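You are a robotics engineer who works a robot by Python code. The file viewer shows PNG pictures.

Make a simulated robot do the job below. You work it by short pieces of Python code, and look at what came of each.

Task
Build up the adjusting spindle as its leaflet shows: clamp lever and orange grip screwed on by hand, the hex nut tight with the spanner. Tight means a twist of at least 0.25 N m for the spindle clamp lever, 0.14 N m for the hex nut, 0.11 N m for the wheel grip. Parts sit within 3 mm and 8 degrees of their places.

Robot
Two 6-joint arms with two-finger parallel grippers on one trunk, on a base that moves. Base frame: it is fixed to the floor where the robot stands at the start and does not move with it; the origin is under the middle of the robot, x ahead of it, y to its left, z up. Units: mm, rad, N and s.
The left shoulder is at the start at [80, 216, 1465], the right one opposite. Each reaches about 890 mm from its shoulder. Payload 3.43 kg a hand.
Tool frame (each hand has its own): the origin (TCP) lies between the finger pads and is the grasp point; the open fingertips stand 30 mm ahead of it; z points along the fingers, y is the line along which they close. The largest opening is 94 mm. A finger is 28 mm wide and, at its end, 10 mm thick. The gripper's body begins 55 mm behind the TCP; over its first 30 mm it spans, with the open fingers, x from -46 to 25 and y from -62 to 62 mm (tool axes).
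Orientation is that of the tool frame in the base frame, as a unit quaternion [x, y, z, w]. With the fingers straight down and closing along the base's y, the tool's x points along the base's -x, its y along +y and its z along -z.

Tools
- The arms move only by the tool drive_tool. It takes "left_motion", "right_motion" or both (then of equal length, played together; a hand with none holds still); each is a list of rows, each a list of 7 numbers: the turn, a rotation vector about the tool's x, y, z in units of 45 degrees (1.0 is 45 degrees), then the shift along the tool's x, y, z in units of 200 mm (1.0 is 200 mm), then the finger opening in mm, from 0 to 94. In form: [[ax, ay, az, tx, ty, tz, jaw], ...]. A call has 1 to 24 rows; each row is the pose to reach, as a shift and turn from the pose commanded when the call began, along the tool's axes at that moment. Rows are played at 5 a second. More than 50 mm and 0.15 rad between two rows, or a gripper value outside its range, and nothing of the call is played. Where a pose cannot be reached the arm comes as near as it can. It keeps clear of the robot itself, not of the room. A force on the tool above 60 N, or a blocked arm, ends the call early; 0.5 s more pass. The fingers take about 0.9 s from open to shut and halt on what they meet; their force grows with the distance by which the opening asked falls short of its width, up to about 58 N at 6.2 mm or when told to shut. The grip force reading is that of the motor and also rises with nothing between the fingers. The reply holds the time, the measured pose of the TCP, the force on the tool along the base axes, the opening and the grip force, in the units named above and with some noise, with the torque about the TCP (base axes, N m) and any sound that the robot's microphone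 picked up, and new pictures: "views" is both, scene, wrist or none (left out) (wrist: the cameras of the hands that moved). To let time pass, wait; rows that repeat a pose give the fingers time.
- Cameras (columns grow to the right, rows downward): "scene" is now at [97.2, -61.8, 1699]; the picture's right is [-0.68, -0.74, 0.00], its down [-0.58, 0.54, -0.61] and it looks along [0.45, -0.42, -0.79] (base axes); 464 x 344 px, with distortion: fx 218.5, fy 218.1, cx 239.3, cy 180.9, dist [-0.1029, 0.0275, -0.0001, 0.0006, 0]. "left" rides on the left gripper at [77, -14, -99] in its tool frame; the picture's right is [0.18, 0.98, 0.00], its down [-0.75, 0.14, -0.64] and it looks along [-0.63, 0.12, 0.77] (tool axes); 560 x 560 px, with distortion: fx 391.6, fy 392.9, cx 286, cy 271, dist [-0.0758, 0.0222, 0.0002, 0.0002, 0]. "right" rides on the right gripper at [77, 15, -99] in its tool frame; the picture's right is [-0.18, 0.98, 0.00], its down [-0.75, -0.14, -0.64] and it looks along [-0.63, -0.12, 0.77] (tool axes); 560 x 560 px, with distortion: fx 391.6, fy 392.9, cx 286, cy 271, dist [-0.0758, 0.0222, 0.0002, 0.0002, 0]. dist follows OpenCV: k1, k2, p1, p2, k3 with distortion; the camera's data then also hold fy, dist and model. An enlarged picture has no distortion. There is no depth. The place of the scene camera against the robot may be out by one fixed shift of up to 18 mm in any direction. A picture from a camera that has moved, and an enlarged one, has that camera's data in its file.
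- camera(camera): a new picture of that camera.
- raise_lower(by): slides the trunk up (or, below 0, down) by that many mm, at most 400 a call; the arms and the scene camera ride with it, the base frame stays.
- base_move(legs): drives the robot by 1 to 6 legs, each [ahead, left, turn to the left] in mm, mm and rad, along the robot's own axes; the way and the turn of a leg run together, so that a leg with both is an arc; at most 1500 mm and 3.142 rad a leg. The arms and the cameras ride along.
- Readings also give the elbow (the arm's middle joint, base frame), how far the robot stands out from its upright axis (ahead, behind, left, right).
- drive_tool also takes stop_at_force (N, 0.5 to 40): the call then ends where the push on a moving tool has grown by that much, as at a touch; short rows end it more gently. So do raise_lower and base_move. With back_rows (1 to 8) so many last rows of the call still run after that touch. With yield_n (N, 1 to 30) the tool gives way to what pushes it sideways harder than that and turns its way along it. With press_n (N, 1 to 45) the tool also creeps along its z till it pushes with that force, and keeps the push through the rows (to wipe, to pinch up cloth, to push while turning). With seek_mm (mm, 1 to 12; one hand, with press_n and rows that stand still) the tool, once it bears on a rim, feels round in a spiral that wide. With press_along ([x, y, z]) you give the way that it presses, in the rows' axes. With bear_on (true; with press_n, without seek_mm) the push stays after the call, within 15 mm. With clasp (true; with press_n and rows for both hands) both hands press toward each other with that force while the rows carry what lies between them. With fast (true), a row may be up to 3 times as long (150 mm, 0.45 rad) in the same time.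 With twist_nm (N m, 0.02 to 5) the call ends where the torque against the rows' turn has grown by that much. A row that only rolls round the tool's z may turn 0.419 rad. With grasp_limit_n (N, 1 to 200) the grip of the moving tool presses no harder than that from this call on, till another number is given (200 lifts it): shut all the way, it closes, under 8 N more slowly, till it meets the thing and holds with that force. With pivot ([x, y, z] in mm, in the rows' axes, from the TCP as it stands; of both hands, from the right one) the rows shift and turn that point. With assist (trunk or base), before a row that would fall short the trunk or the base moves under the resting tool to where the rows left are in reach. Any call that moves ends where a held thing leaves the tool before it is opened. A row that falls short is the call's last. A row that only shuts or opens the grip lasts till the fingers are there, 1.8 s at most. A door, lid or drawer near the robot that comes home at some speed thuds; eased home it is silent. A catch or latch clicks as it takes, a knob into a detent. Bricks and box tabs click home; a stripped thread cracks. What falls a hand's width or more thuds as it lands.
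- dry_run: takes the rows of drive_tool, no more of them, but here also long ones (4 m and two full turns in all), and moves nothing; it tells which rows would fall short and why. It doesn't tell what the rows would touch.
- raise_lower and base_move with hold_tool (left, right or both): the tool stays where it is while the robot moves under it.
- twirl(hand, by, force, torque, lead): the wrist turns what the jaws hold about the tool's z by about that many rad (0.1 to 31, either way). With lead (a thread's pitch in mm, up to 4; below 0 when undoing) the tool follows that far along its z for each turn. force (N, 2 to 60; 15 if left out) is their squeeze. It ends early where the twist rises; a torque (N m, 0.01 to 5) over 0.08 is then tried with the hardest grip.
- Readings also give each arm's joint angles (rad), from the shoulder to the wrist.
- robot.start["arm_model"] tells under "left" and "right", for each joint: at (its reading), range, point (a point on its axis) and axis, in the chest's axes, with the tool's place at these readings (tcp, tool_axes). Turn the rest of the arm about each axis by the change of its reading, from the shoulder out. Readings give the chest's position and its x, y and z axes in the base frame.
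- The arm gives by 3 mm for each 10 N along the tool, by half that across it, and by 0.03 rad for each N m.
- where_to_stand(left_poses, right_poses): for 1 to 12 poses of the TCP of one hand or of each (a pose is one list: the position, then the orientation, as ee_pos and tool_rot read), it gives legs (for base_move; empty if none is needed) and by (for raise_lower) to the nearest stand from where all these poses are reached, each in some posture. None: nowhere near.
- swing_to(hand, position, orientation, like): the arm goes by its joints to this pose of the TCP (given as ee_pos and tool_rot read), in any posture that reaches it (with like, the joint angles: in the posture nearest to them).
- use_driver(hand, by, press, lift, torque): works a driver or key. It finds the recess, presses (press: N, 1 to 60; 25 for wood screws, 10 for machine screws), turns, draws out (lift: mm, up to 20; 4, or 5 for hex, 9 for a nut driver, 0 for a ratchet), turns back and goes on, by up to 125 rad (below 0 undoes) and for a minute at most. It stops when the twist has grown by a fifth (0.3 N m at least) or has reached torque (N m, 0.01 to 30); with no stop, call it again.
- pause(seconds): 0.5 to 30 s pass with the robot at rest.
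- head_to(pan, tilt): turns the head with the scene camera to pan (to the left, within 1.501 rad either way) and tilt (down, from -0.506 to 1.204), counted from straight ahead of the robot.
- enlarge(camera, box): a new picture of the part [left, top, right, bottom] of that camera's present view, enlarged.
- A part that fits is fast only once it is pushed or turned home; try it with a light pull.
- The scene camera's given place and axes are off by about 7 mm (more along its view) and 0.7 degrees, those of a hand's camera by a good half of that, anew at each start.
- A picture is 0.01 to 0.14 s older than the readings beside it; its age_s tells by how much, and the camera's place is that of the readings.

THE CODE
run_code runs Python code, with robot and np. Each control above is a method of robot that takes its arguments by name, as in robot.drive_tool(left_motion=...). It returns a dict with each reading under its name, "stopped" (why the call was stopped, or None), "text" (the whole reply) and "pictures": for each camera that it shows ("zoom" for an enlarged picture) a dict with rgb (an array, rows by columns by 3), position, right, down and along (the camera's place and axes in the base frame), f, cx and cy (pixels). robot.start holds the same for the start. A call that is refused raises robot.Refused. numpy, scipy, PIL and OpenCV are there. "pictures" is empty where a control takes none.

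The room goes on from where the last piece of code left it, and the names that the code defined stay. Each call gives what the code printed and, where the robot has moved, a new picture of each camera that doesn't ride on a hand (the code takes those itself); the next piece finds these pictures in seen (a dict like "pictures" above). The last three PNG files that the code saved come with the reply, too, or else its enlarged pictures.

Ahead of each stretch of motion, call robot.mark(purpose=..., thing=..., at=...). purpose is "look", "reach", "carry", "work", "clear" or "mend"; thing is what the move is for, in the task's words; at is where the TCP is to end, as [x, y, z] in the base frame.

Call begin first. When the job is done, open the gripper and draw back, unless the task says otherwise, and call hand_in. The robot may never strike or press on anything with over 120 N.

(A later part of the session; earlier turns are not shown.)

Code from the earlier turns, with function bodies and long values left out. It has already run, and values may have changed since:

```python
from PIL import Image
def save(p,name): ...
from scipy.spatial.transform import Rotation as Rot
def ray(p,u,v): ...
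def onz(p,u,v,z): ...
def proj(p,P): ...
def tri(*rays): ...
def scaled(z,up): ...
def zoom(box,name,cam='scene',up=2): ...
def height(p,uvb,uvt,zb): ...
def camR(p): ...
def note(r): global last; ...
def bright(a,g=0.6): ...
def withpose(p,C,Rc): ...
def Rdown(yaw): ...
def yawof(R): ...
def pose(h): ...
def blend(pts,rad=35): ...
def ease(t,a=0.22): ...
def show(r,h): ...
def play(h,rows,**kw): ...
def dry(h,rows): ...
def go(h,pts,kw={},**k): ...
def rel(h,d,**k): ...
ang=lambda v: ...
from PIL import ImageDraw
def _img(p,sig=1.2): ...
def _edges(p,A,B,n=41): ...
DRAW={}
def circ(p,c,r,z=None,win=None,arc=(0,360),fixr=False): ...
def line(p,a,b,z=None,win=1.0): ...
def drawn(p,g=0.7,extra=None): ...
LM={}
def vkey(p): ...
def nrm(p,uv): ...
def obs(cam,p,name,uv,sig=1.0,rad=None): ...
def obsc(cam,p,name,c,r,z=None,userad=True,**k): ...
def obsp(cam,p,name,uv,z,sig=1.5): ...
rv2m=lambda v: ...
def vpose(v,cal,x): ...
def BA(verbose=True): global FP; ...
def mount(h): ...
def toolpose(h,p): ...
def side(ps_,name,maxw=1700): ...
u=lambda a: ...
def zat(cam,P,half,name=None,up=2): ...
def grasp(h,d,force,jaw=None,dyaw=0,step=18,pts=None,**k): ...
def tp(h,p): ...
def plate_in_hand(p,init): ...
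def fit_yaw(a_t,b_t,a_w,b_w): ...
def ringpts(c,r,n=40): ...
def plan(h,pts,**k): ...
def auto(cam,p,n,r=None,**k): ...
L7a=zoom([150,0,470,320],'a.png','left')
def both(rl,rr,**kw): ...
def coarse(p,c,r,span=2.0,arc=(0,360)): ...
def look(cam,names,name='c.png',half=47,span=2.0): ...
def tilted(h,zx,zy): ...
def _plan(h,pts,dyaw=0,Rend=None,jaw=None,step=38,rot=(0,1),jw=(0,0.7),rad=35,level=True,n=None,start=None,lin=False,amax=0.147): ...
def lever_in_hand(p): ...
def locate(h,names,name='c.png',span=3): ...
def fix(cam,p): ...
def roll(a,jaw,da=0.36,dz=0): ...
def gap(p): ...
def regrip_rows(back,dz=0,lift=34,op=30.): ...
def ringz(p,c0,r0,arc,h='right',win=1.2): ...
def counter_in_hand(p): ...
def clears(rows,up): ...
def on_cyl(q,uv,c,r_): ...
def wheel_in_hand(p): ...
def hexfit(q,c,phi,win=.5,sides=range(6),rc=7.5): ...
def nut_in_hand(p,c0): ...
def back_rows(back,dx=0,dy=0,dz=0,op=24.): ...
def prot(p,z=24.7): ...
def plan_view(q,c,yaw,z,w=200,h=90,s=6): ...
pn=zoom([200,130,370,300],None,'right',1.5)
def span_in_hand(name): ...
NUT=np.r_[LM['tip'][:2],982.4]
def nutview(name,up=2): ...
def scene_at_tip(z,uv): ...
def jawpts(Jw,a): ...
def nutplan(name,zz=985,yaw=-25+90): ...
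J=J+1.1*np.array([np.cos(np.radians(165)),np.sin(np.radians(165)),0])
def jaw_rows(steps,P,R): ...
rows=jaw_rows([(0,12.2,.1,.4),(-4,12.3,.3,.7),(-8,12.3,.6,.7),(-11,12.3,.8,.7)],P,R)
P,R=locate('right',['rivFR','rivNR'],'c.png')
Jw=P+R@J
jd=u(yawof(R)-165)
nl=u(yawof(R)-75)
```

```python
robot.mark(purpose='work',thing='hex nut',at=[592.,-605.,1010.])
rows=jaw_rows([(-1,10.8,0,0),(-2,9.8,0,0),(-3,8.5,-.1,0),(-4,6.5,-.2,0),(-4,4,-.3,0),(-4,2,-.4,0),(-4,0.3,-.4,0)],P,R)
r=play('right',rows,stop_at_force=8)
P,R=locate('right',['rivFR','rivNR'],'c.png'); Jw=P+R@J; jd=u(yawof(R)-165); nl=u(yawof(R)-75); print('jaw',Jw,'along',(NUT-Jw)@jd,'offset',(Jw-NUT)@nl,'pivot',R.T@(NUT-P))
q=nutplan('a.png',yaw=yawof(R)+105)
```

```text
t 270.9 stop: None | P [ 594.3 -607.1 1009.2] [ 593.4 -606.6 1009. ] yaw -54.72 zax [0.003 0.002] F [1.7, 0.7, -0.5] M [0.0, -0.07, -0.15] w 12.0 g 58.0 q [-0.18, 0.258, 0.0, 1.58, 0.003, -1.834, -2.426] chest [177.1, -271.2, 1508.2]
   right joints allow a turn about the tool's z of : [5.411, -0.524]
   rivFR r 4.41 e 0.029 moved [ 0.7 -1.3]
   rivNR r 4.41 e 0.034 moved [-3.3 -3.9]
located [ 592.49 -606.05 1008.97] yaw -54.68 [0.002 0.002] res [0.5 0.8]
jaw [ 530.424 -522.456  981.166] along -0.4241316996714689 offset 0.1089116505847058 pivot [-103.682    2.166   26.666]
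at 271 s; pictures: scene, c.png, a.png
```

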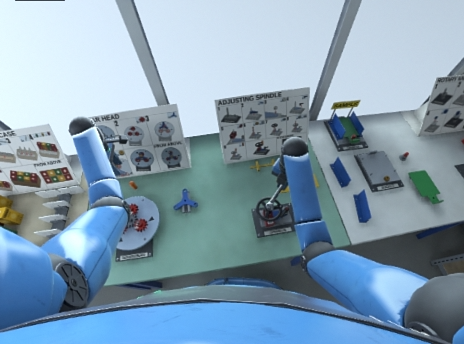

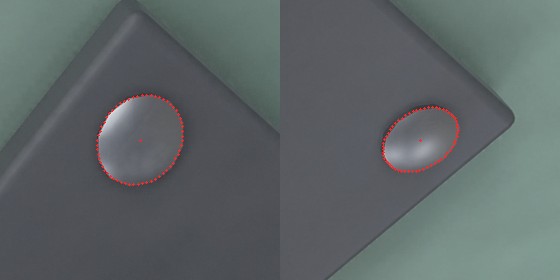

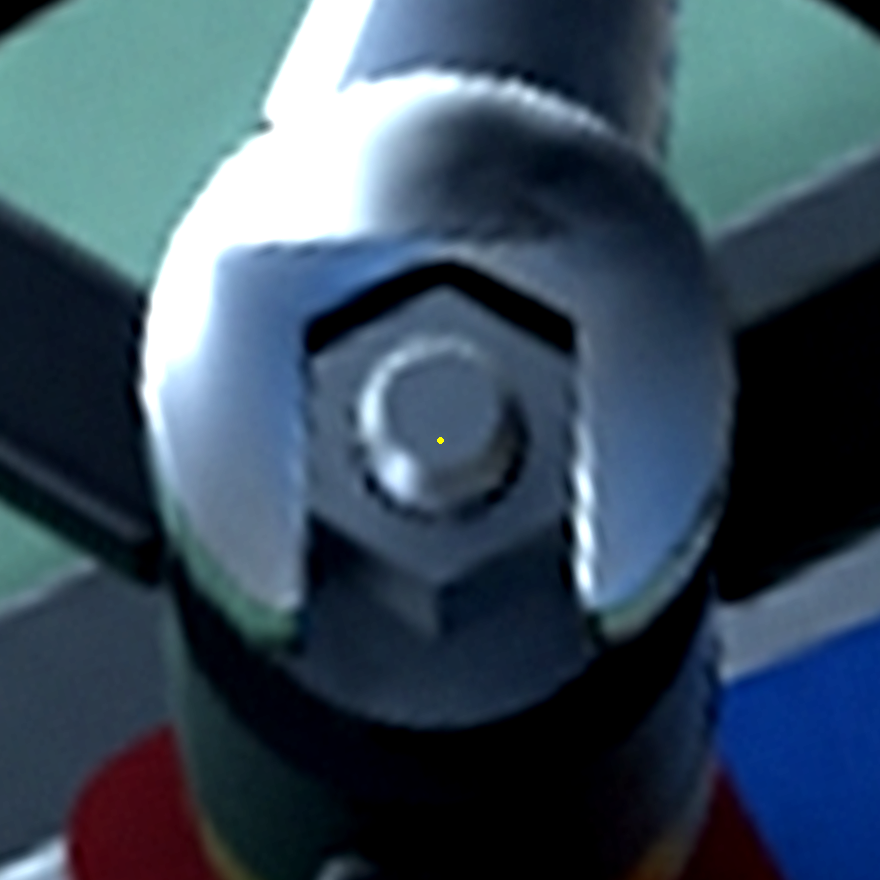

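```python
PIV=[-103.7,2.2,27.0]
def nut_torque(r):
    F=np.array(r.get('right_mean force',r['right_contact_force'])); a=-(pose('right')[1]@np.array(PIV))/1000
    t=r['right_moment'][2]+a[0]*F[1]-a[1]*F[0]; print('torque about nut %.3f'%t); return t
rows=roll(np.radians(120),0,da=np.radians(5))
for i,row in enumerate(rows): row[5]=-min(1.2,.4*(i+1))/200
print(robot.dry_run(right_motion=[[0,0,x[2],*[float(v) for v in (np.array(PIV)-Rot.from_rotvec([0,0,x[2]*np.pi/4]).apply(PIV))/200+[0,0,x[5]]],0] for x in rows])['text'])
r=play('right',rows,pivot=PIV,twist_nm=0.16,stop_at_force=5); nut_torque(r)
q=nutplan('a.png',yaw=yawof(pose('right')[1])+105)
```

```text
every row is in reach
t 280.7 stop: None | P [ 428.3 -534.  1009.8] [ 428.2 -534.7 1010.2] yaw -174.87 zax [0.005 0.008] F [0.4, -0.3, -1.0] M [0.02, 0.0, 0.02] w 12.0 g 58.2 q [-0.288, -0.22, 0.0, 2.126, 0.009, -1.902, -0.218] chest [176.8, -271.6, 1508.2]
   right joints allow a turn about the tool's z of : [3.142, -2.793]
torque about nut 0.056
at 281 s; pictures: scene, a.png
```

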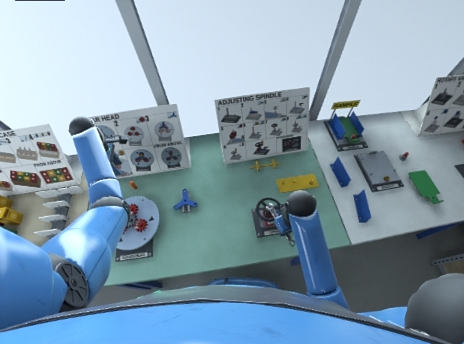

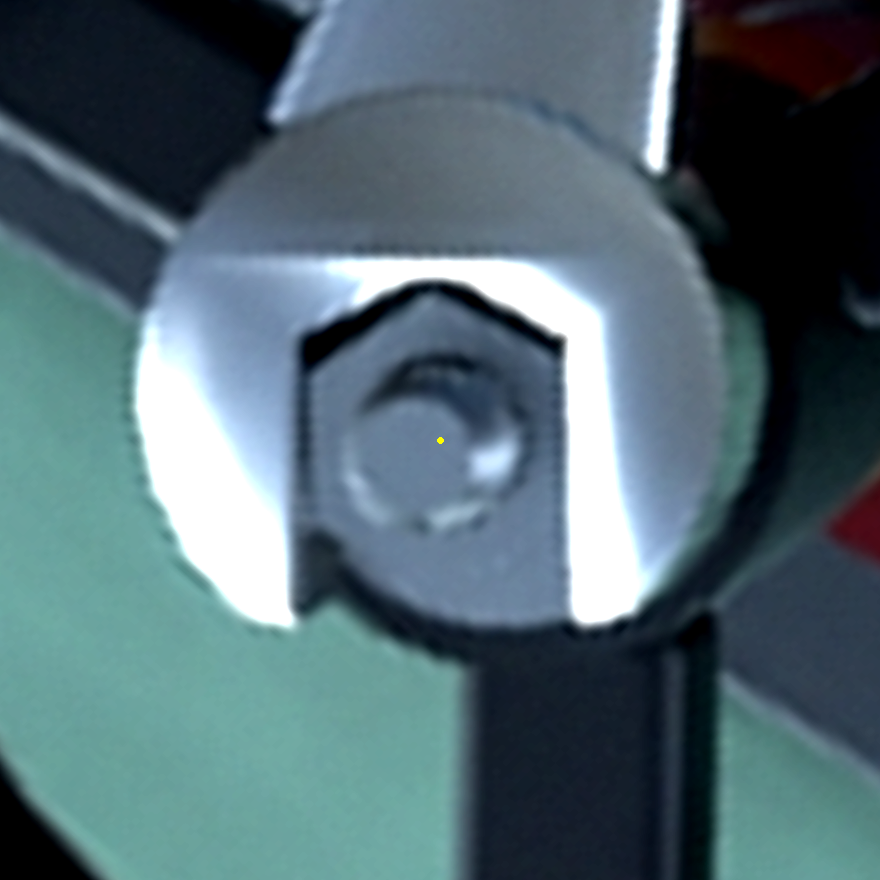

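```python
def swing(deg,per,dz=0,**kw):
    rows=roll(np.radians(deg),0,da=np.radians(per))
    for i,row in enumerate(rows): row[5]=dz*min(1,(i+1)/3)/200
    t=robot.dry_run(right_motion=[[0,0,x[2],*[float(v) for v in (np.array(PIV)-Rot.from_rotvec([0,0,x[2]*np.pi/4]).apply(PIV))/200+[0,0,x[5]]],0] for x in rows])['text']; print(t); assert t.startswith('every')
    if kw.pop('hold',0): rows+=[rows[-1]]*2
    r=play('right',rows,pivot=PIV,**kw); nut_torque(r); return r
r=swing(120,5,dz=.5,twist_nm=0.16,stop_at_force=5)
SN=nutview('a.png'); save(robot.camera(camera='right')['pictures']['right'],'b.png')
```

```text
every row is in reach
t 289.7 stop: None | P [ 574.  -427.2 1009.8] [ 573.9 -427.7 1010.4] yaw 64.86 zax [-0.001  0.006] F [-2.4, 1.4, -1.1] M [0.13, 0.05, -0.3] w 12.0 g 58.0 q [-0.593, 0.187, 0.0, 1.677, 0.007, -1.864, 2.185] chest [176.6, -271.3, 1508.1]
   right joints allow a turn about the tool's z of : [0.698, -5.061]
torque about nut -0.014
at 290 s; pictures: scene, a.png, b.png
```

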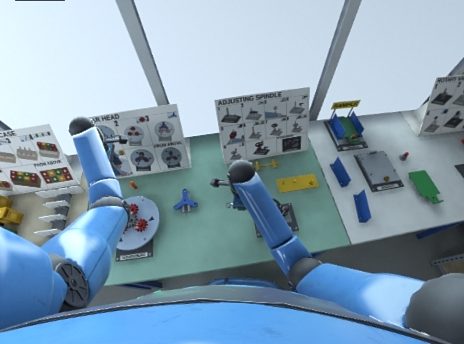

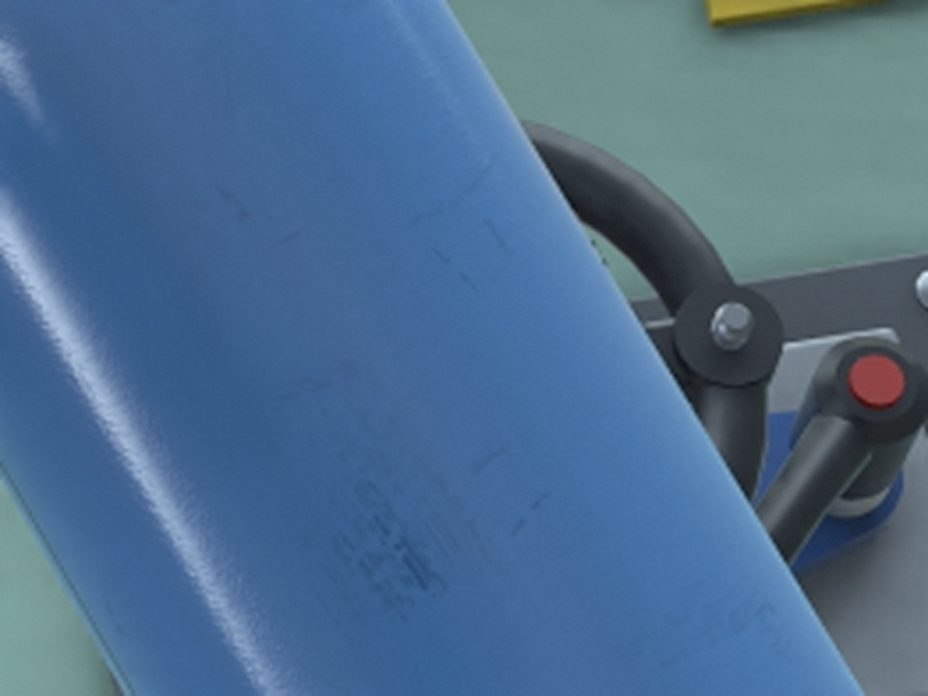

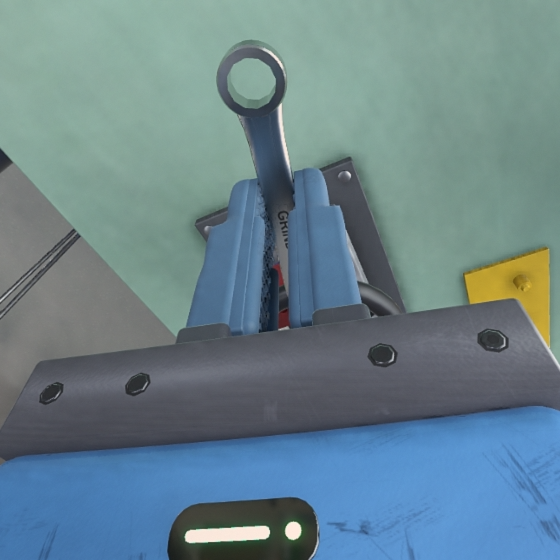

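```python
r=swing(52,4,twist_nm=0.16,stop_at_force=5)
SN=nutview('a.png'); save(robot.camera(camera='right')['pictures']['right'],'b.png')
```

```text
every row is in reach
t 293.9 stop: None | P [ 630.7 -495.5 1008.6] [ 631.1 -495.8 1009.5] yaw 13.19 zax [0.003 0.004] F [-0.8, 0.8, -1.7] M [0.2, 0.01, -0.01] w 12.0 g 58.1 q [-0.428, 0.33, 0.0, 1.475, 0.005, -1.801, 2.918] chest [176.8, -271.3, 1508.2]
   right joints allow a turn about the tool's z of : [0.0, -5.934]
torque about nut 0.091
at 294 s; pictures: scene, a.png, b.png
```

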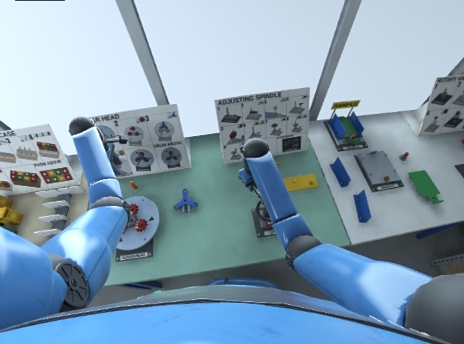

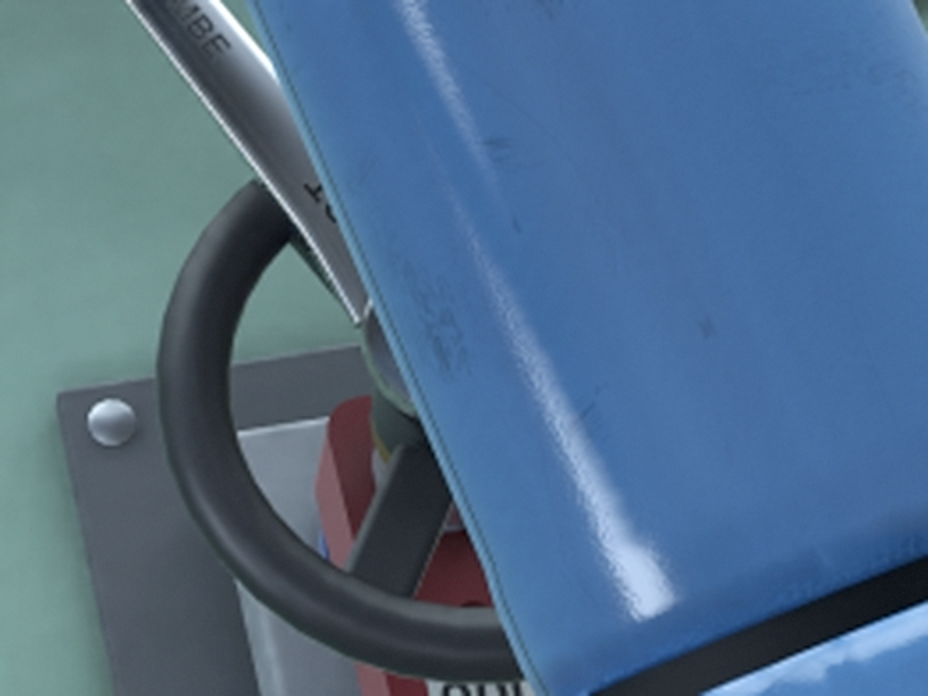

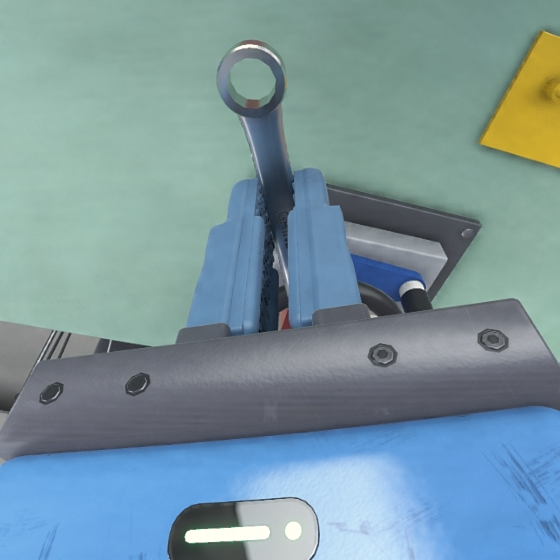

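```python
J=np.array([-103.5,2.2,27.9])
def on_nut_pose(ds=0.5,lat=0):
    P,R=pose('right'); R=Rdown(yawof(R)); a=yawof(R)-165; Pn=NUT-ds*u(a)+lat*u(a+90)-R@J; Pn[2]=P[2]; return Pn,R
P,R=on_nut_pose()
r=play('right',jaw_rows([(2,.5,0,0),(3,4,0,0),(3,10,0,0),(3,17,0,.3)],P,R))
P,R=on_nut_pose(17)
rows=jaw_rows([(187*i/24,17,0,0) for i in range(1,25)],P,R); assert dry('right',rows); r=play('right',rows)
q=nutplan('a.png',yaw=yawof(pose('right')[1])+105,zz=984.3); save(robot.camera(camera='right')['pictures']['right'],'b.png'); span_in_hand('c.png')
```

```text
t 295.2 stop: None | P [ 645.5 -485.2 1011.4] [ 645.4 -484.8 1011.5] yaw 16.24 zax [0.004 0.004] F [0.0, -0.2, -1.0] M [0.02, 0.0, 0.01] w 12.0 g 57.8 q [-0.454, 0.368, 0.0, 1.424, 0.005, -1.787, 2.892] chest [177.2, -271.5, 1508.2]
   right joints allow a turn about the tool's z of : [0.0, -5.76]
24 rows: every row is in reach
t 300.5 stop: None | P [ 424.1 -576.7 1011.8] [ 423.7 -576.7 1011.8] yaw -156.71 zax [-0.003 -0.002] F [-0.6, -0.8, -0.5] M [0.01, 0.02, 0.01] w 12.0 g 58.4 q [-0.14, -0.206, 0.0, 2.114, -0.003, -1.913, -0.689] chest [177.0, -271.5, 1508.2]
   right joints allow a turn about the tool's z of : [3.665, -2.269]
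   ring r 7.06 [49.319  0.419 17.674] e 0.034
   edge [-20.001  -6.366  26.8  ] [-42.    -6.66  27.  ]
at 300 s; pictures: scene, a.png, b.png, c.png
```

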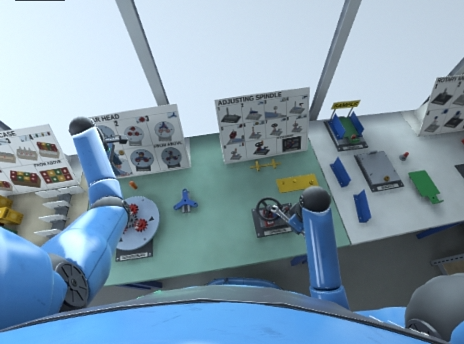

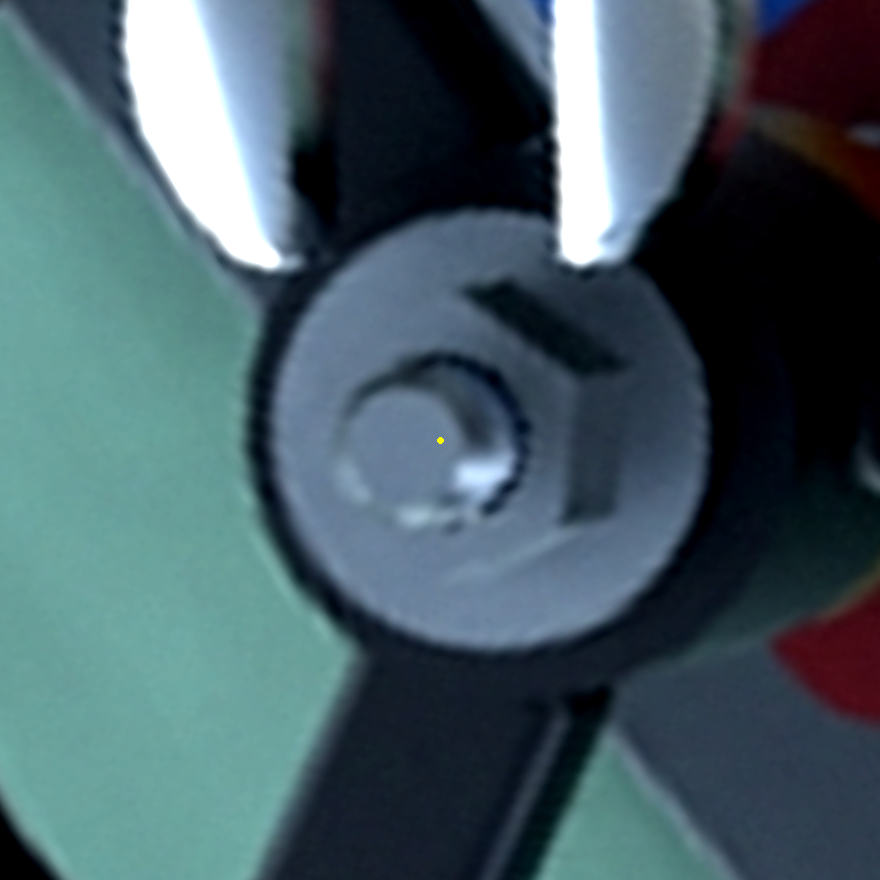

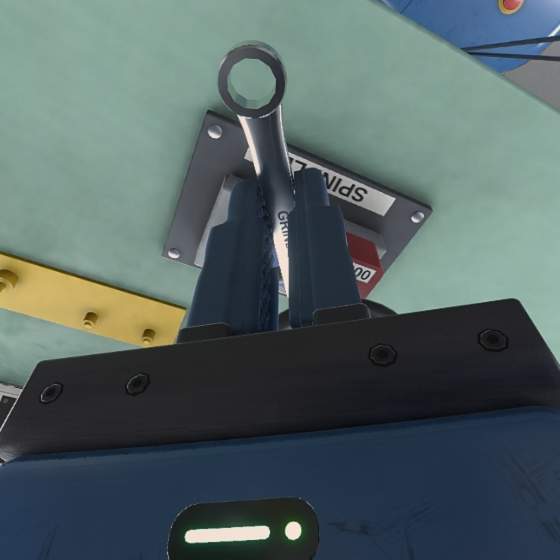

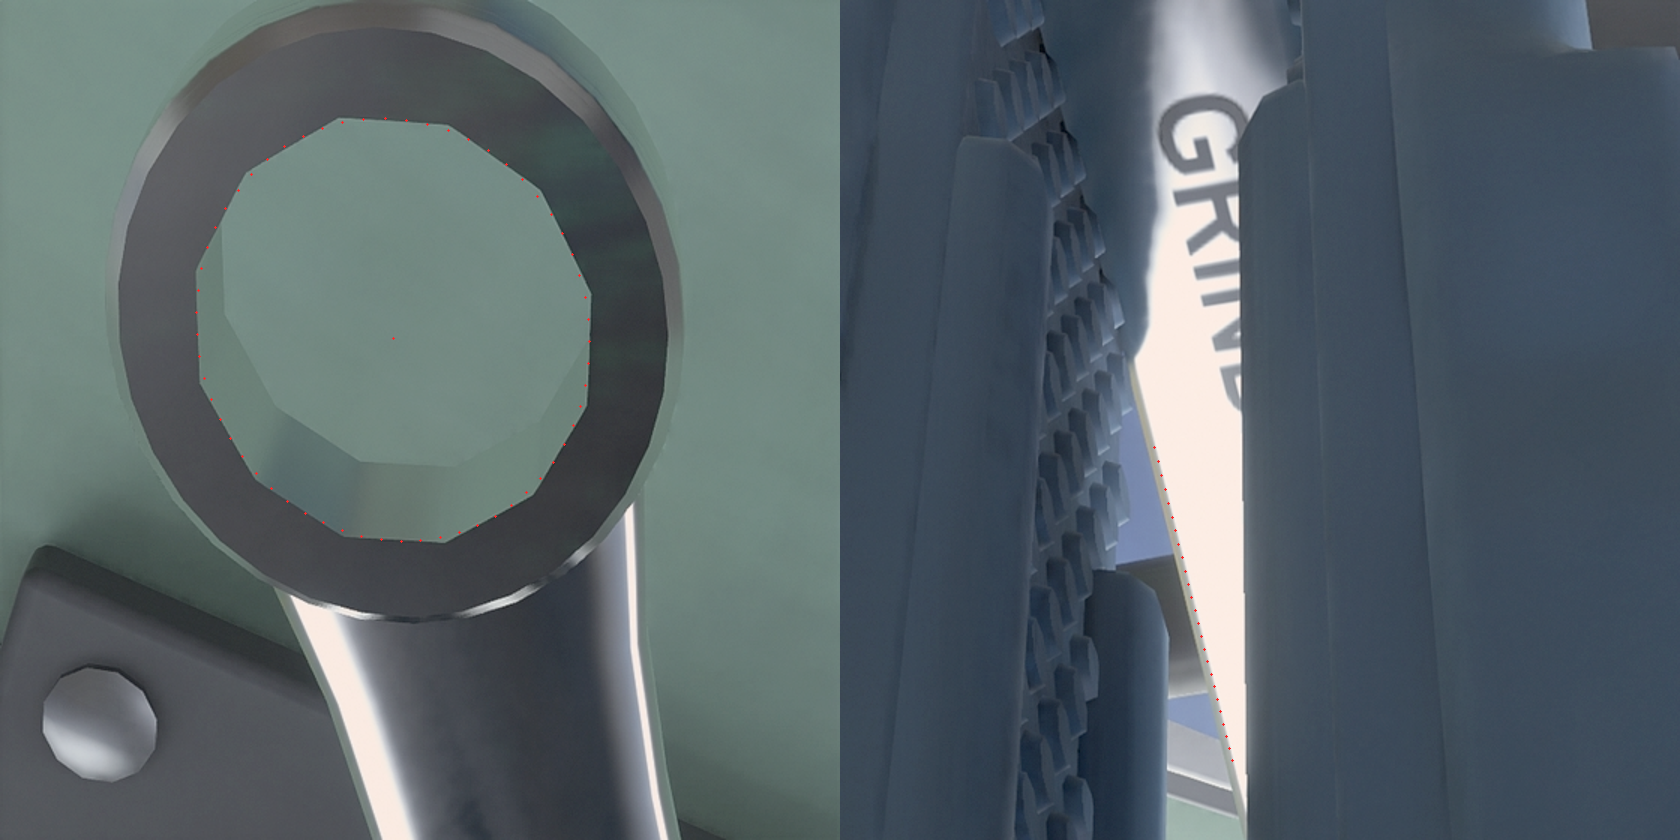

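```python
def jaw_state(names=['rivFR','rivNR','rivNL','labFL','peg1']):
    P,R=locate('right',names,'c.png'); Jw=P+R@J; jd=u(yawof(R)-165); nl=u(yawof(R)-75); print('jaw',Jw,'along',(NUT-Jw)@jd,'offset',(Jw-NUT)@nl,'pivot',R.T@(NUT-P)); return P,R
P,R=jaw_state()
```

```text
rivFR r 4.46 e 0.035 moved [3.  8.2]
   rivNR r 4.44 e 0.028 moved [4.4 7.9]
   rivNL r 4.45 e 0.025 moved [3.9 3.9]
   labFL moved [2.6 7.2]
   peg1 r 2.24 e 0.039 moved [ 4.9 -7.8]
located [ 422.45 -577.29 1012.04] yaw -156.55 [-0.002 -0.002] res [2.  0.8 0.8 1.2 5.2]
jaw [ 516.476 -534.152  983.87 ] along 18.390149136627883 offset -0.0940166367720313 pivot [-121.243    7.052   29.317]
at 300 s; pictures: c.png
```

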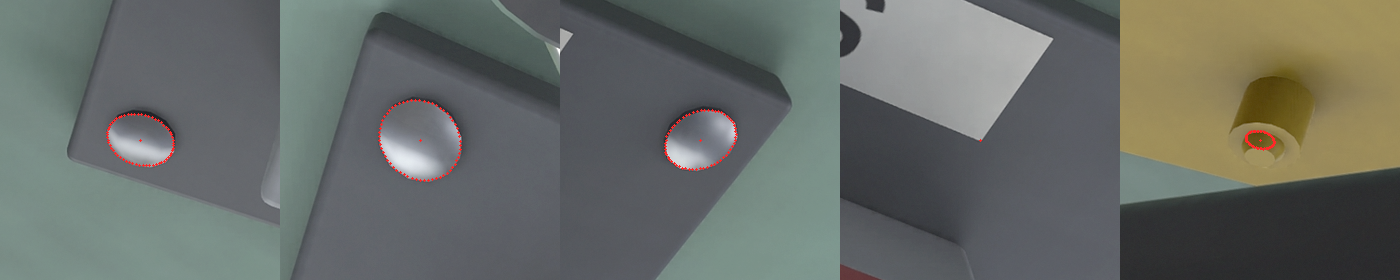

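```python
LMS=['rivFR','rivNR','rivNL','labFL']; P,R=jaw_state(LMS)
rows=jaw_rows([(.6,17,.3,-1.2),(1.2,15,.5,-2.2),(1.2,13.5,.55,-2.2),(1.2,12.5,.55,-2.2),(1.2,11.5,.55,-2.2),(0,10.5,.5,-2.2),(-1.5,9.3,.4,-2.2),(-3,7.5,.3,-2.2),(-4.5,5,.15,-2.2),(-5.5,2.5,0,-2.2),(-5.5,.8,0,-2.2)],P,R)
r=play('right',rows,stop_at_force=6)
P,R=jaw_state(LMS); q=nutplan('a.png',yaw=yawof(R)+105,zz=984.3)
```

```text
rivFR r 4.48 e 0.029 moved [-2.5  5.7]
   rivNR r 4.44 e 0.029 moved [4.4 7.9]
   rivNL r 4.45 e 0.027 moved [3.8 3.9]
   labFL moved [2.6 7.2]
located [ 422.79 -577.23 1011.38] yaw -156.62 [-0.004 -0.001] res [0.6 0.2 0.9 0.4]
jaw [ 516.823 -534.182  983.099] along 18.13690564885642 offset -0.35616280013128937 pivot [-120.929    7.238   28.537]
t 303.0 stop: None | P [ 432.5 -555.  1008.8] [ 433.4 -555.2 1008.1] yaw -162.54 zax [0.004 0.   ] F [-0.6, -0.2, -0.1] M [-0.01, -0.09, -0.04] w 12.0 g 58.1 q [-0.222, -0.199, 0.0, 2.1, 0.0, -1.895, -0.504] chest [176.4, -271.3, 1508.2]
   right joints allow a turn about the tool's z of : [3.491, -2.443]
   rivFR r 4.39 e 0.021 moved [6.2 5.9]
   rivNR r 4.41 e 0.029 moved [ 6.2 12.2]
   rivNL r 4.43 e 0.029 moved [-3.1  4.8]
   labFL moved [-2.5  8.3]
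located [ 433.14 -555.59 1007.98] yaw -162.48 [ 0.005 -0.001] res [0.8 0.8 0.9 0.6]
jaw [ 531.301 -522.348  980.514] along -0.5638501347097961 offset -0.00943688160182647 pivot [-102.961    2.06    26.012]
at 303 s; pictures: scene, c.png, a.png
```

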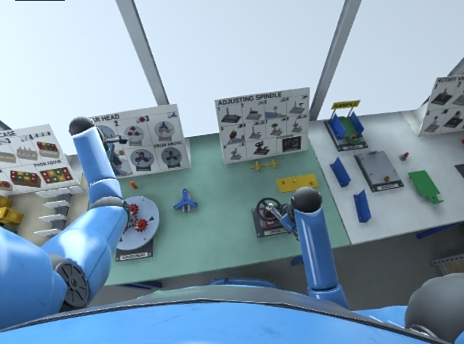

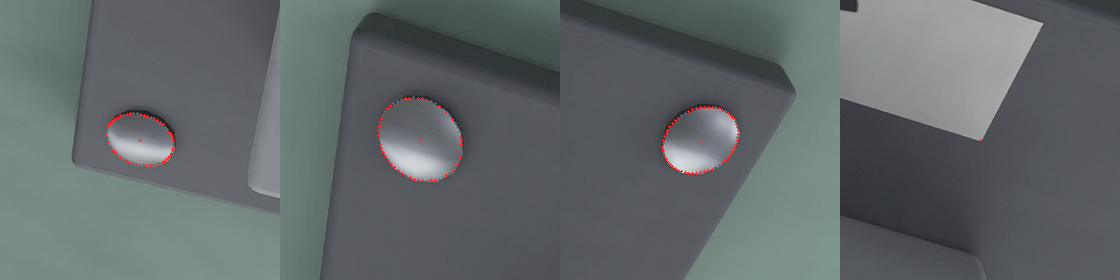

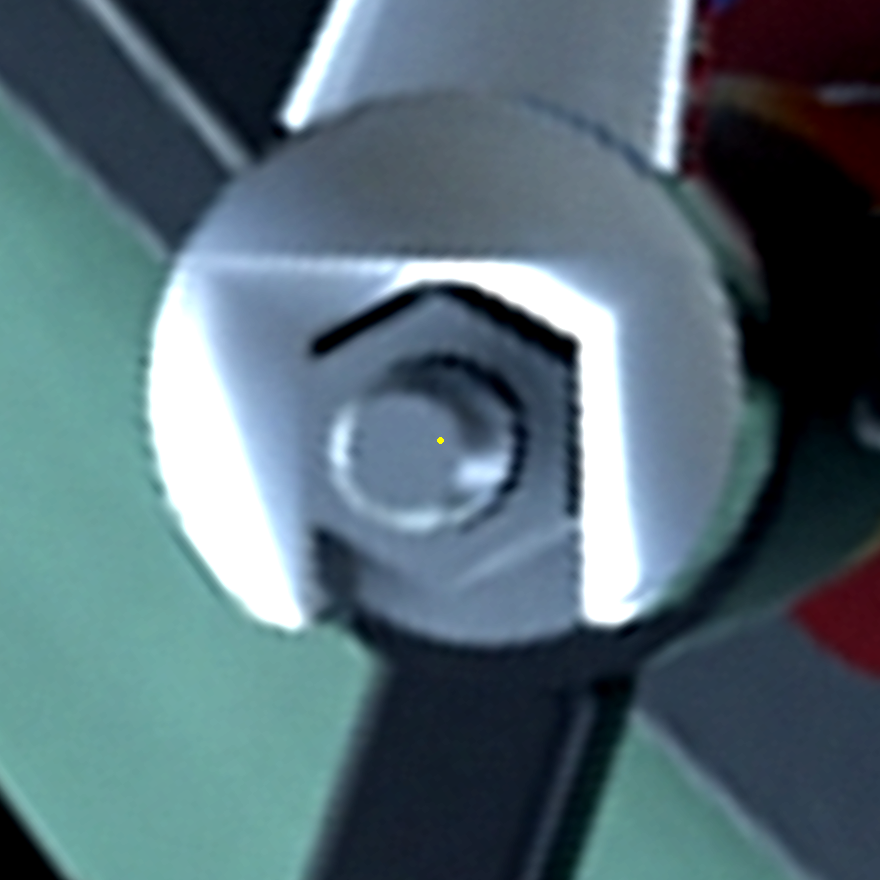

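```python
PIV=[-103.2,2.1,27.0]
r=swing(96,4,dz=-.7,twist_nm=0.16,stop_at_force=5)
SN=nutview('a.png')
```

```text
every row is in reach
t 311.5 stop: stopped in row 18 (right hand): the force on the tool changed by as much as was asked; the commanded pose now lies on the row's line, as far along as the tool got | P [ 461.6 -446.8 1008.9] [ 462.  -447.  1009.2] yaw 131.41 zax [-0.004  0.007] F [-0.9, -0.8, -1.0] M [-0.03, 0.02, -0.04] w 12.0 g 58.3 q [-0.592, -0.119, 0.0, 2.03, 0.007, -1.915, 1.021] chest [176.6, -271.1, 1508.2]
   right joints allow a turn about the tool's z of : [1.92, -4.014]
   stopped in row 18 (right hand) : the force on the tool changed by as much as was asked; the commanded pose now lies on the row's line, as far along as the tool got
torque about nut 0.084
at 311 s; pictures: scene, a.png
```

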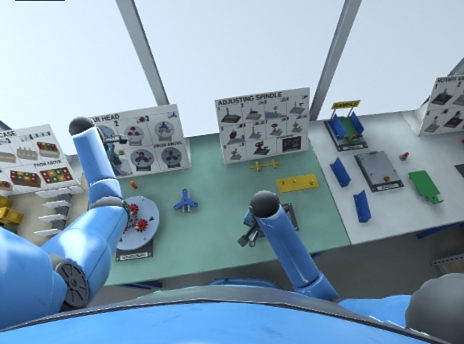

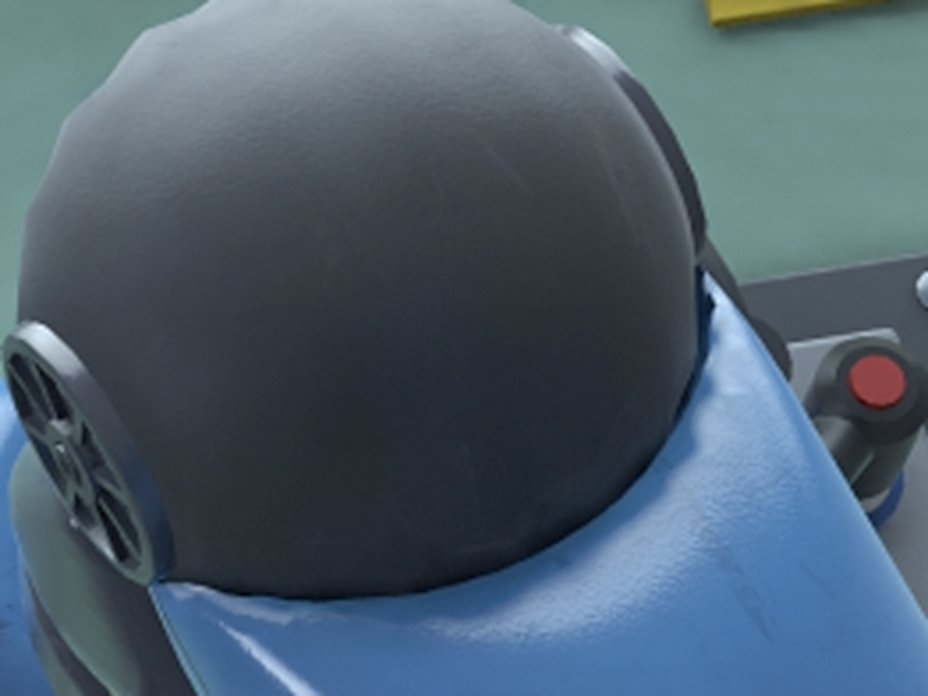

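```python
r=swing(3,.6,hold=1)
```

```text
every row is in reach
t 312.9 stop: None | P [ 466.3 -443.9 1008.7] [ 465.2 -443.6 1009.1] yaw 128.71 zax [-0.003  0.001] F [-1.2, -2.0, -2.1] M [0.06, 0.15, 0.11] w 12.0 g 58.3 q [-0.606, -0.108, 0.0, 2.018, 0.002, -1.913, 1.077] chest [176.5, -271.9, 1508.1]
   left_mean force : [-0.07, 0.02, 0.17]
   right_mean force : [-0.72, -2.18, -1.13]
   right joints allow a turn about the tool's z of : [1.92, -4.014]
torque about nut 0.311
at 313 s; pictures: scene
```

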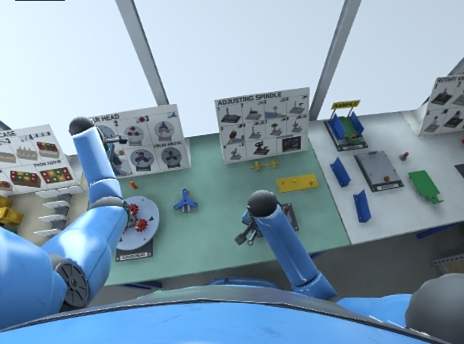

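```python
robot.mark(purpose='clear',thing='hex nut',at=[451.,-433.,1010.])
P,R=on_nut_pose()
r=play('right',jaw_rows([(2.5,.5,0,0),(3.5,4,0,0),(3.5,10,0,0),(3.5,18,0,1)],P,R))
assert r['stopped'] is None and np.linalg.norm(r['right_contact_force'][:2])<2
robot.mark(purpose='carry',thing='spanner',at=[726.5,-643.3,890.])
P1,R1_=pose('right'); TS=np.array([726.3,-643.4,1003.])
r=go('right',[P1+[0,0,27],[640,-560,1038],TS+[-8,8,18],TS],dyaw=101.8-yawof(R1_),rad=20,step=34,rot=(.15,.9))
r=note(robot.raise_lower(by=-90)); show(r,'right')
r=rel('right',[[0,0,-26]],step=5,kw=dict(stop_at_force=3))
save(robot.camera(camera='right')['pictures']['right'],'b.png'); SN=nutview('a.png')
```

```text
t 314.2 stop: None | P [ 445.6 -438.6 1010.1] [ 445.6 -438.3 1010.2] yaw 131.97 zax [-0.003  0.002] F [-0.9, -0.8, -0.9] M [0.05, 0.02, 0.0] w 12.0 g 57.9 q [-0.635, -0.159, 0.0, 2.066, 0.003, -1.911, 1.054] chest [176.4, -271.2, 1508.2]
   right joints allow a turn about the tool's z of : [1.92, -4.014]
15 rows: every row is in reach
t 317.5 stop: None | P [ 727.4 -643.4 1001.7] [ 727.1 -643.3 1001.3] yaw 101.80 zax [-0.006  0.005] F [0.7, 0.2, 0.1] M [0.0, 0.0, -0.02] w 12.0 g 58.0 q [-0.173, 0.731, 0.0, 0.777, 0.003, -1.515, 1.117] chest [176.9, -271.4, 1508.2]
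   right joints allow a turn about the tool's z of : [1.745, -4.014]
t 319.2 stop: None | P [ 727.5 -642.6  910.8] [ 726.9 -643.   911.4] yaw 101.86 zax [-0.004  0.004] F [0.1, -0.2, -0.4] M [0.04, 0.01, 0.01] w 12.0 g 57.8 q [-0.175, 0.733, 0.0, 0.775, 0.003, -1.513, 1.117] chest [176.2, -271.1, 1417.3]
7 rows: every row is in reach
t 321.1 stop: stopped in row 7 (right hand): the force on the tool changed by as much as was asked; the commanded pose now lies on the row's line, as far along as the tool got | P [ 725.9 -643.8  890.2] [ 726.4 -644.2  890.5] yaw 101.85 zax [-0.004  0.004] F [0.1, -0.1, -0.5] M [0.03, 0.03, 0.03] w 12.0 g 58.2 q [-0.173, 0.754, 0.0, 0.67, 0.002, -1.429, 1.115] chest [176.6, -271.3, 1417.3]
   right joints allow a turn about the tool's z of : [1.745, -4.014]
   stopped in row 7 (right hand) : the force on the tool changed by as much as was asked; the commanded pose now lies on the row's line, as far along as the tool got
at 321 s; pictures: scene, b.png, a.png
```

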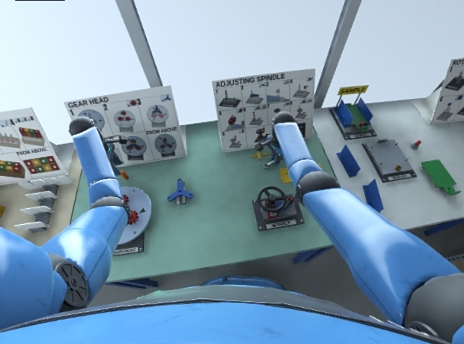

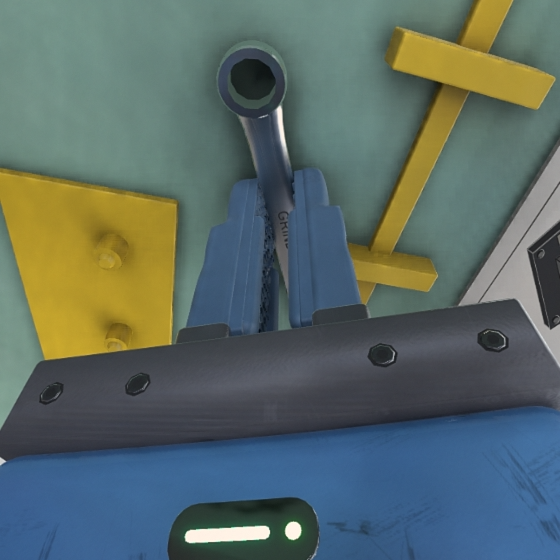

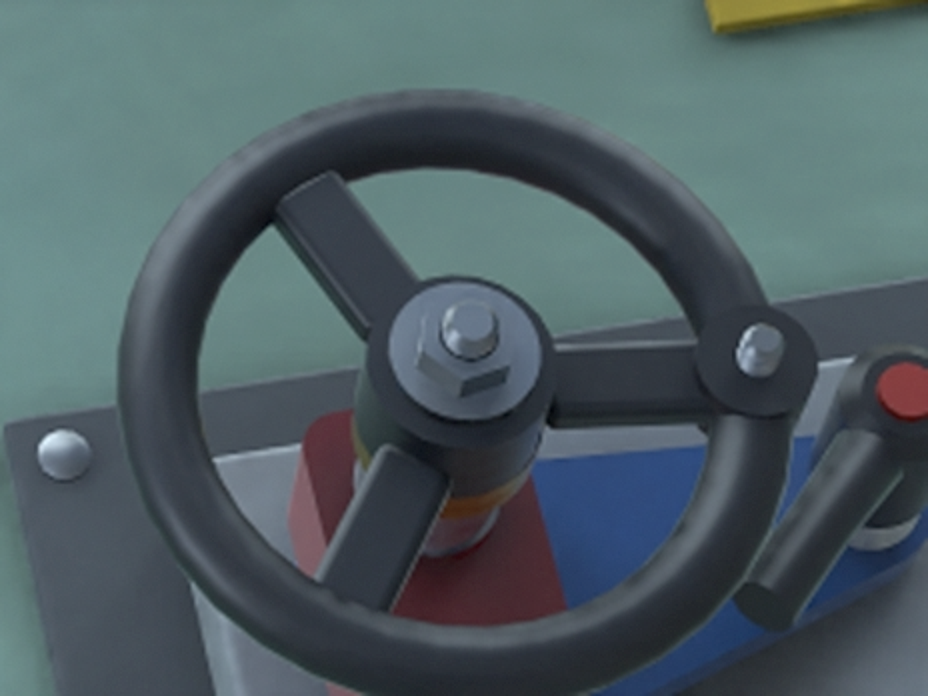

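```python
q=fix('scene',SN); c=circ(q,coarse(q,LM['tip'],2.97,4),2.97,win=.4,fixr=True)[0]; print(proj(q,c)); q['position']=q['position']+LM['tip']-c
WS=onz(q,763,341,978.4); print(WS,ang(WS-LM['tip']),np.linalg.norm((WS-LM['tip'])[:2]),'target',ang(LM['stud']-LM['tip']))
a=line(q,(570,346),(685,342),968,win=.8); print('spoke',ang(a[1]-a[0]))
L21=robot.camera(camera='left')['pictures']['left']; L21a=zoom([200,70,370,240],None,'left',1.5)
q=fix('left',L21a); c=coarse(q,LM['grip'],9.3,3); obsc('left',L21a,'grip',proj(q,c),9.3,907,win=.7,userad=False); BA(['grip'])
P,R=toolpose('left',L21a); print(P,R[:,2],LM['grip']-P); q=fix('left',L21a); print(circ(q,LM['grip'],9.3,win=.6))
Image.fromarray(drawn(q,extra=ringpts([*LM['grip'][:2],859.5],9.3))).save('a.png')
```

```text
[471.68  321.464]
[ 516.296 -563.963  978.4  ] -109.36764139740151 43.79829387627976 target -101.78004027878369
spoke -108.90897506849169
   grip [886.186 -23.792 907.   ] r 9.37 e 0.024
cost 46.4 n 142 bad [] fing max 1.8 FP [13.728  0.754]
left mount [  74.473  -13.368 -101.532] rot [-5.554 -3.871 -2.181] sd [0.189 0.21  0.408] [1.253 1.094 0.813]
right mount [  77.931   16.178 -103.891] rot [-4.257 -1.957  5.802] sd [0.244 0.243 0.431] [1.47  1.397 0.946]
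  grip [886.09 -19.18 907.56] sd [0.6 0.5 0.8] r 9.32
[884.794 -17.836 965.504] [-0.001  0.003 -1.   ] [  1.294  -1.341 -57.941]
(array([886.098, -19.168, 907.563]), np.float64(9.522112861987225), 0.025777344147607906)
at 321 s; pictures: a.png
```

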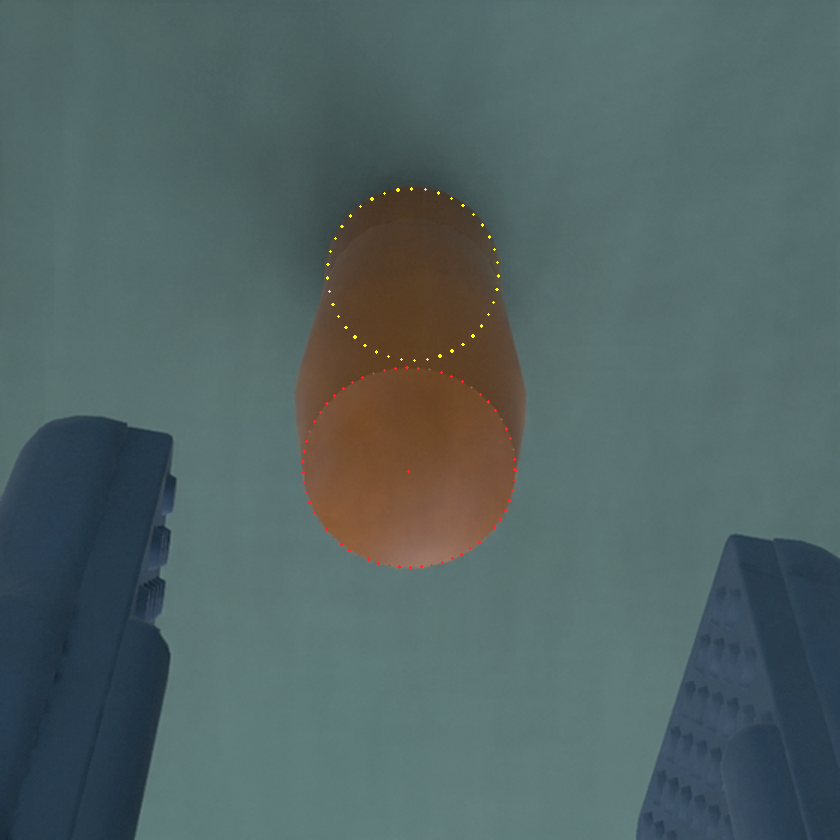

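```python
Z1=zoom([248,182,308,227],None,'scene',3); q=fix('scene',Z1)
pts={}
for n in ('rivFL','rivNL','rivNR','rivFR'):
    c=circ(q,coarse(q,LM[n],4.4,4),4.4,win=.5,fixr=True)[0]; pts[n]=c; print(n,c-LM[n])
t=circ(q,coarse(q,LM['tip'],2.97,4),2.97,win=.4,fixr=True)[0]; print('tip',t-LM['tip'])
b=circ(q,coarse(q,np.r_[t[:2],971.8]+44*u(-109),9.05,3),9.05,win=.6,fixr=True)[0]; h=circ(q,coarse(q,np.r_[t[:2],974.6],13.97,2),13.97,win=.6,fixr=True)[0]
print('hub',h-t,'boss',b-t,ang(b-h),np.linalg.norm((b-h)[:2]),'base',ang(pts['rivNL']-pts['rivFL']),ang(LM['rivNL']-LM['rivFL']))
Image.fromarray(drawn(q)).save('a.png')
q2=tp('right',pn); s_=onz(q2,367,754,32.8); print('before the spanner:',95.43-ang(s_-np.array([1.4,.5,0]))-360, s_)
q3=fix('left',L7a); print('square',[ (round(float(np.linalg.norm((onz(q3,*uv,974.3)-LM['tip'])[:2])),2),round(ang(onz(q3,*uv,974.3)-LM['tip']),1)) for uv in [(850,655),(1043,718),(752,836)]])
```

```text
rivFL [ 0.91 -0.07  0.  ]
rivNL [ 0.684 -0.322  0.   ]
rivNR [ 0.621 -0.414  0.   ]
rivFR [ 0.68 -0.57  0.  ]
tip [ 0.63  -0.288  0.   ]
hub [  0.171  -0.094 -13.787] boss [-14.438 -41.576 -16.587] -109.40136366561123 43.97918926608003 base 168.24917335044108 168.0928057030444
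before the spanner: -101.55373457400219 [-41.217 -12.516  32.8  ]
square [(6.92, np.float64(122.9)), (6.33, np.float64(37.3)), (6.44, np.float64(-149.5))]
at 321 s; pictures: a.png
```

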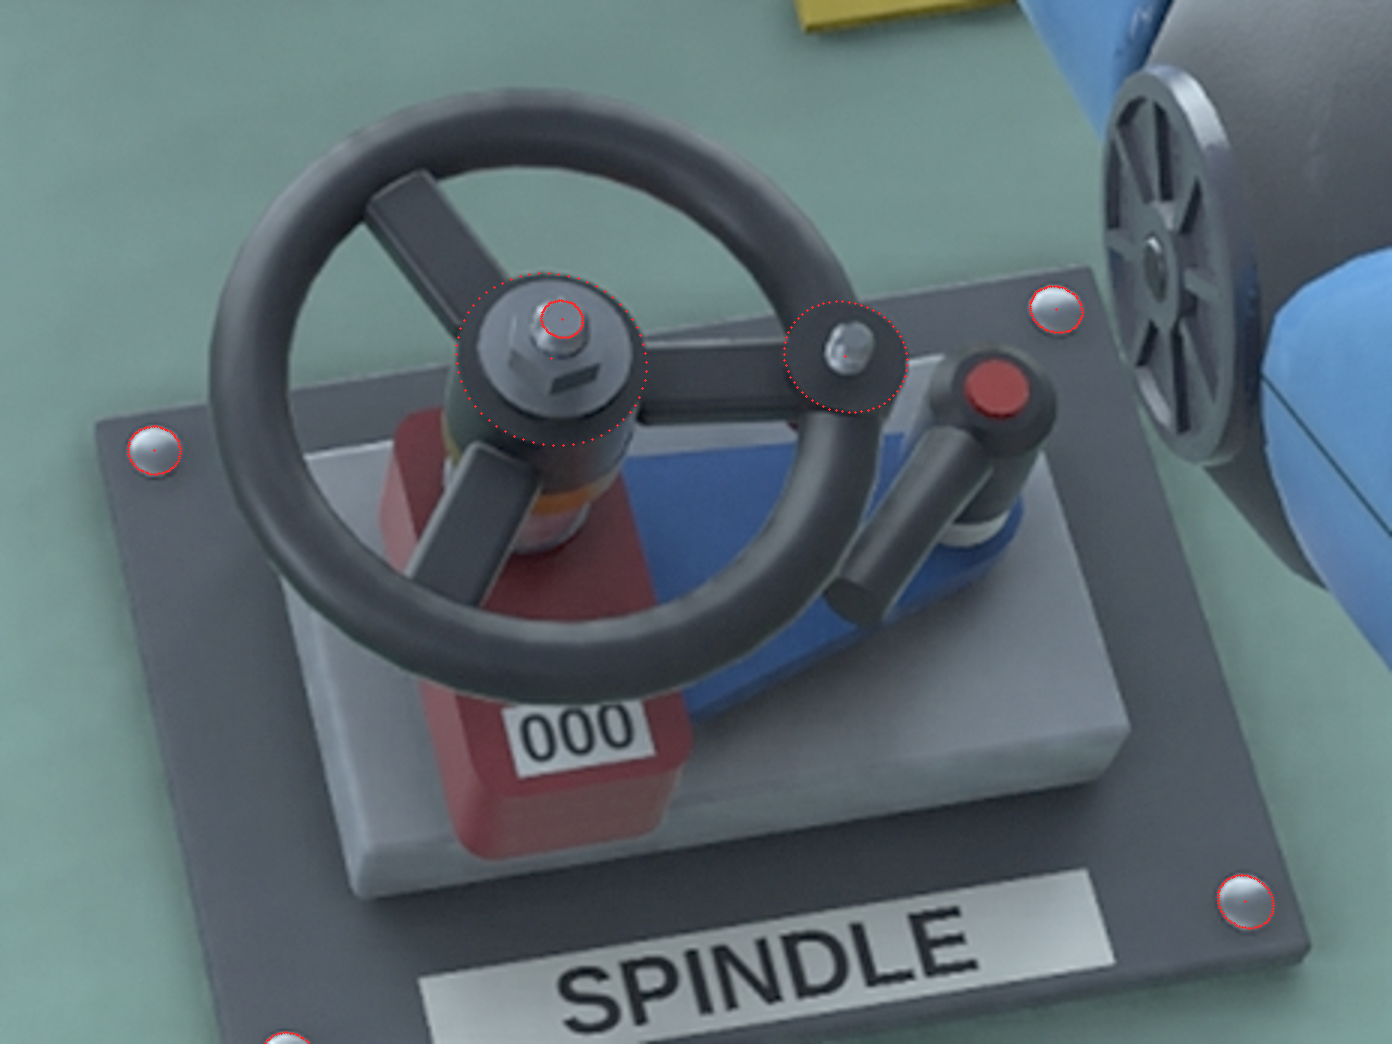

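```python
robot.mark(purpose='clear',thing='spanner',at=[726.,-644.,980.])
play('right',[[0,0,0,0,0,-0.5/200,24.]])
r=note(robot.raise_lower(by=90)); show(r,'right')
WS=LM['tip']+44*u(-109.4); WS[2]=978.3
robot.mark(purpose='mend',thing='handwheel',at=[float(WS[0]),float(WS[1]),1003.])
P1,R1_=pose('right'); T=WS+[0,0,40]
r=go('right',[P1+[-30,12,35],T+[25,-10,14],T],dyaw=74-yawof(R1_),rad=25,step=34)
R40a=zoom([140,0,440,300],'a.png','right'); save(robot.camera(camera='right')['pictures']['right'],'b.png')
```

```text
t 321.8 stop: None | P [ 725.6 -642.3  891.2] [ 726.  -643.2  891.4] yaw 101.84 zax [-0.005  0.005] F [0.0, -0.5, -0.5] M [0.0, -0.04, 0.02] w 23.9 g 0.0 q [-0.173, 0.754, 0.0, 0.67, 0.003, -1.431, 1.115] chest [176.2, -271.0, 1417.3]
   right joints allow a turn about the tool's z of : [1.745, -4.014]
t 323.5 stop: None | P [ 725.8 -642.6  982.3] [ 726.2 -642.9  981.5] yaw 101.87 zax [-0.003  0.005] F [-0.5, 0.0, 0.3] M [-0.06, 0.01, -0.02] w 23.9 g 0.1 q [-0.175, 0.754, 0.0, 0.675, 0.003, -1.435, 1.115] chest [177.3, -271.1, 1509.2]
10 rows: every row is in reach
t 325.9 stop: None | P [ 514.9 -564.8 1020. ] [ 515.  -564.9 1019.7] yaw 74.12 zax [-0.004  0.006] F [-0.2, -0.1, 0.1] M [-0.01, -0.02, -0.02] w 23.9 g 0.1 q [-0.239, 0.038, 0.0, 1.895, 0.007, -1.939, 1.669] chest [177.0, -271.1, 1509.2]
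   right joints allow a turn about the tool's z of : [1.222, -4.538]
at 326 s; pictures: scene, a.png, b.png
```

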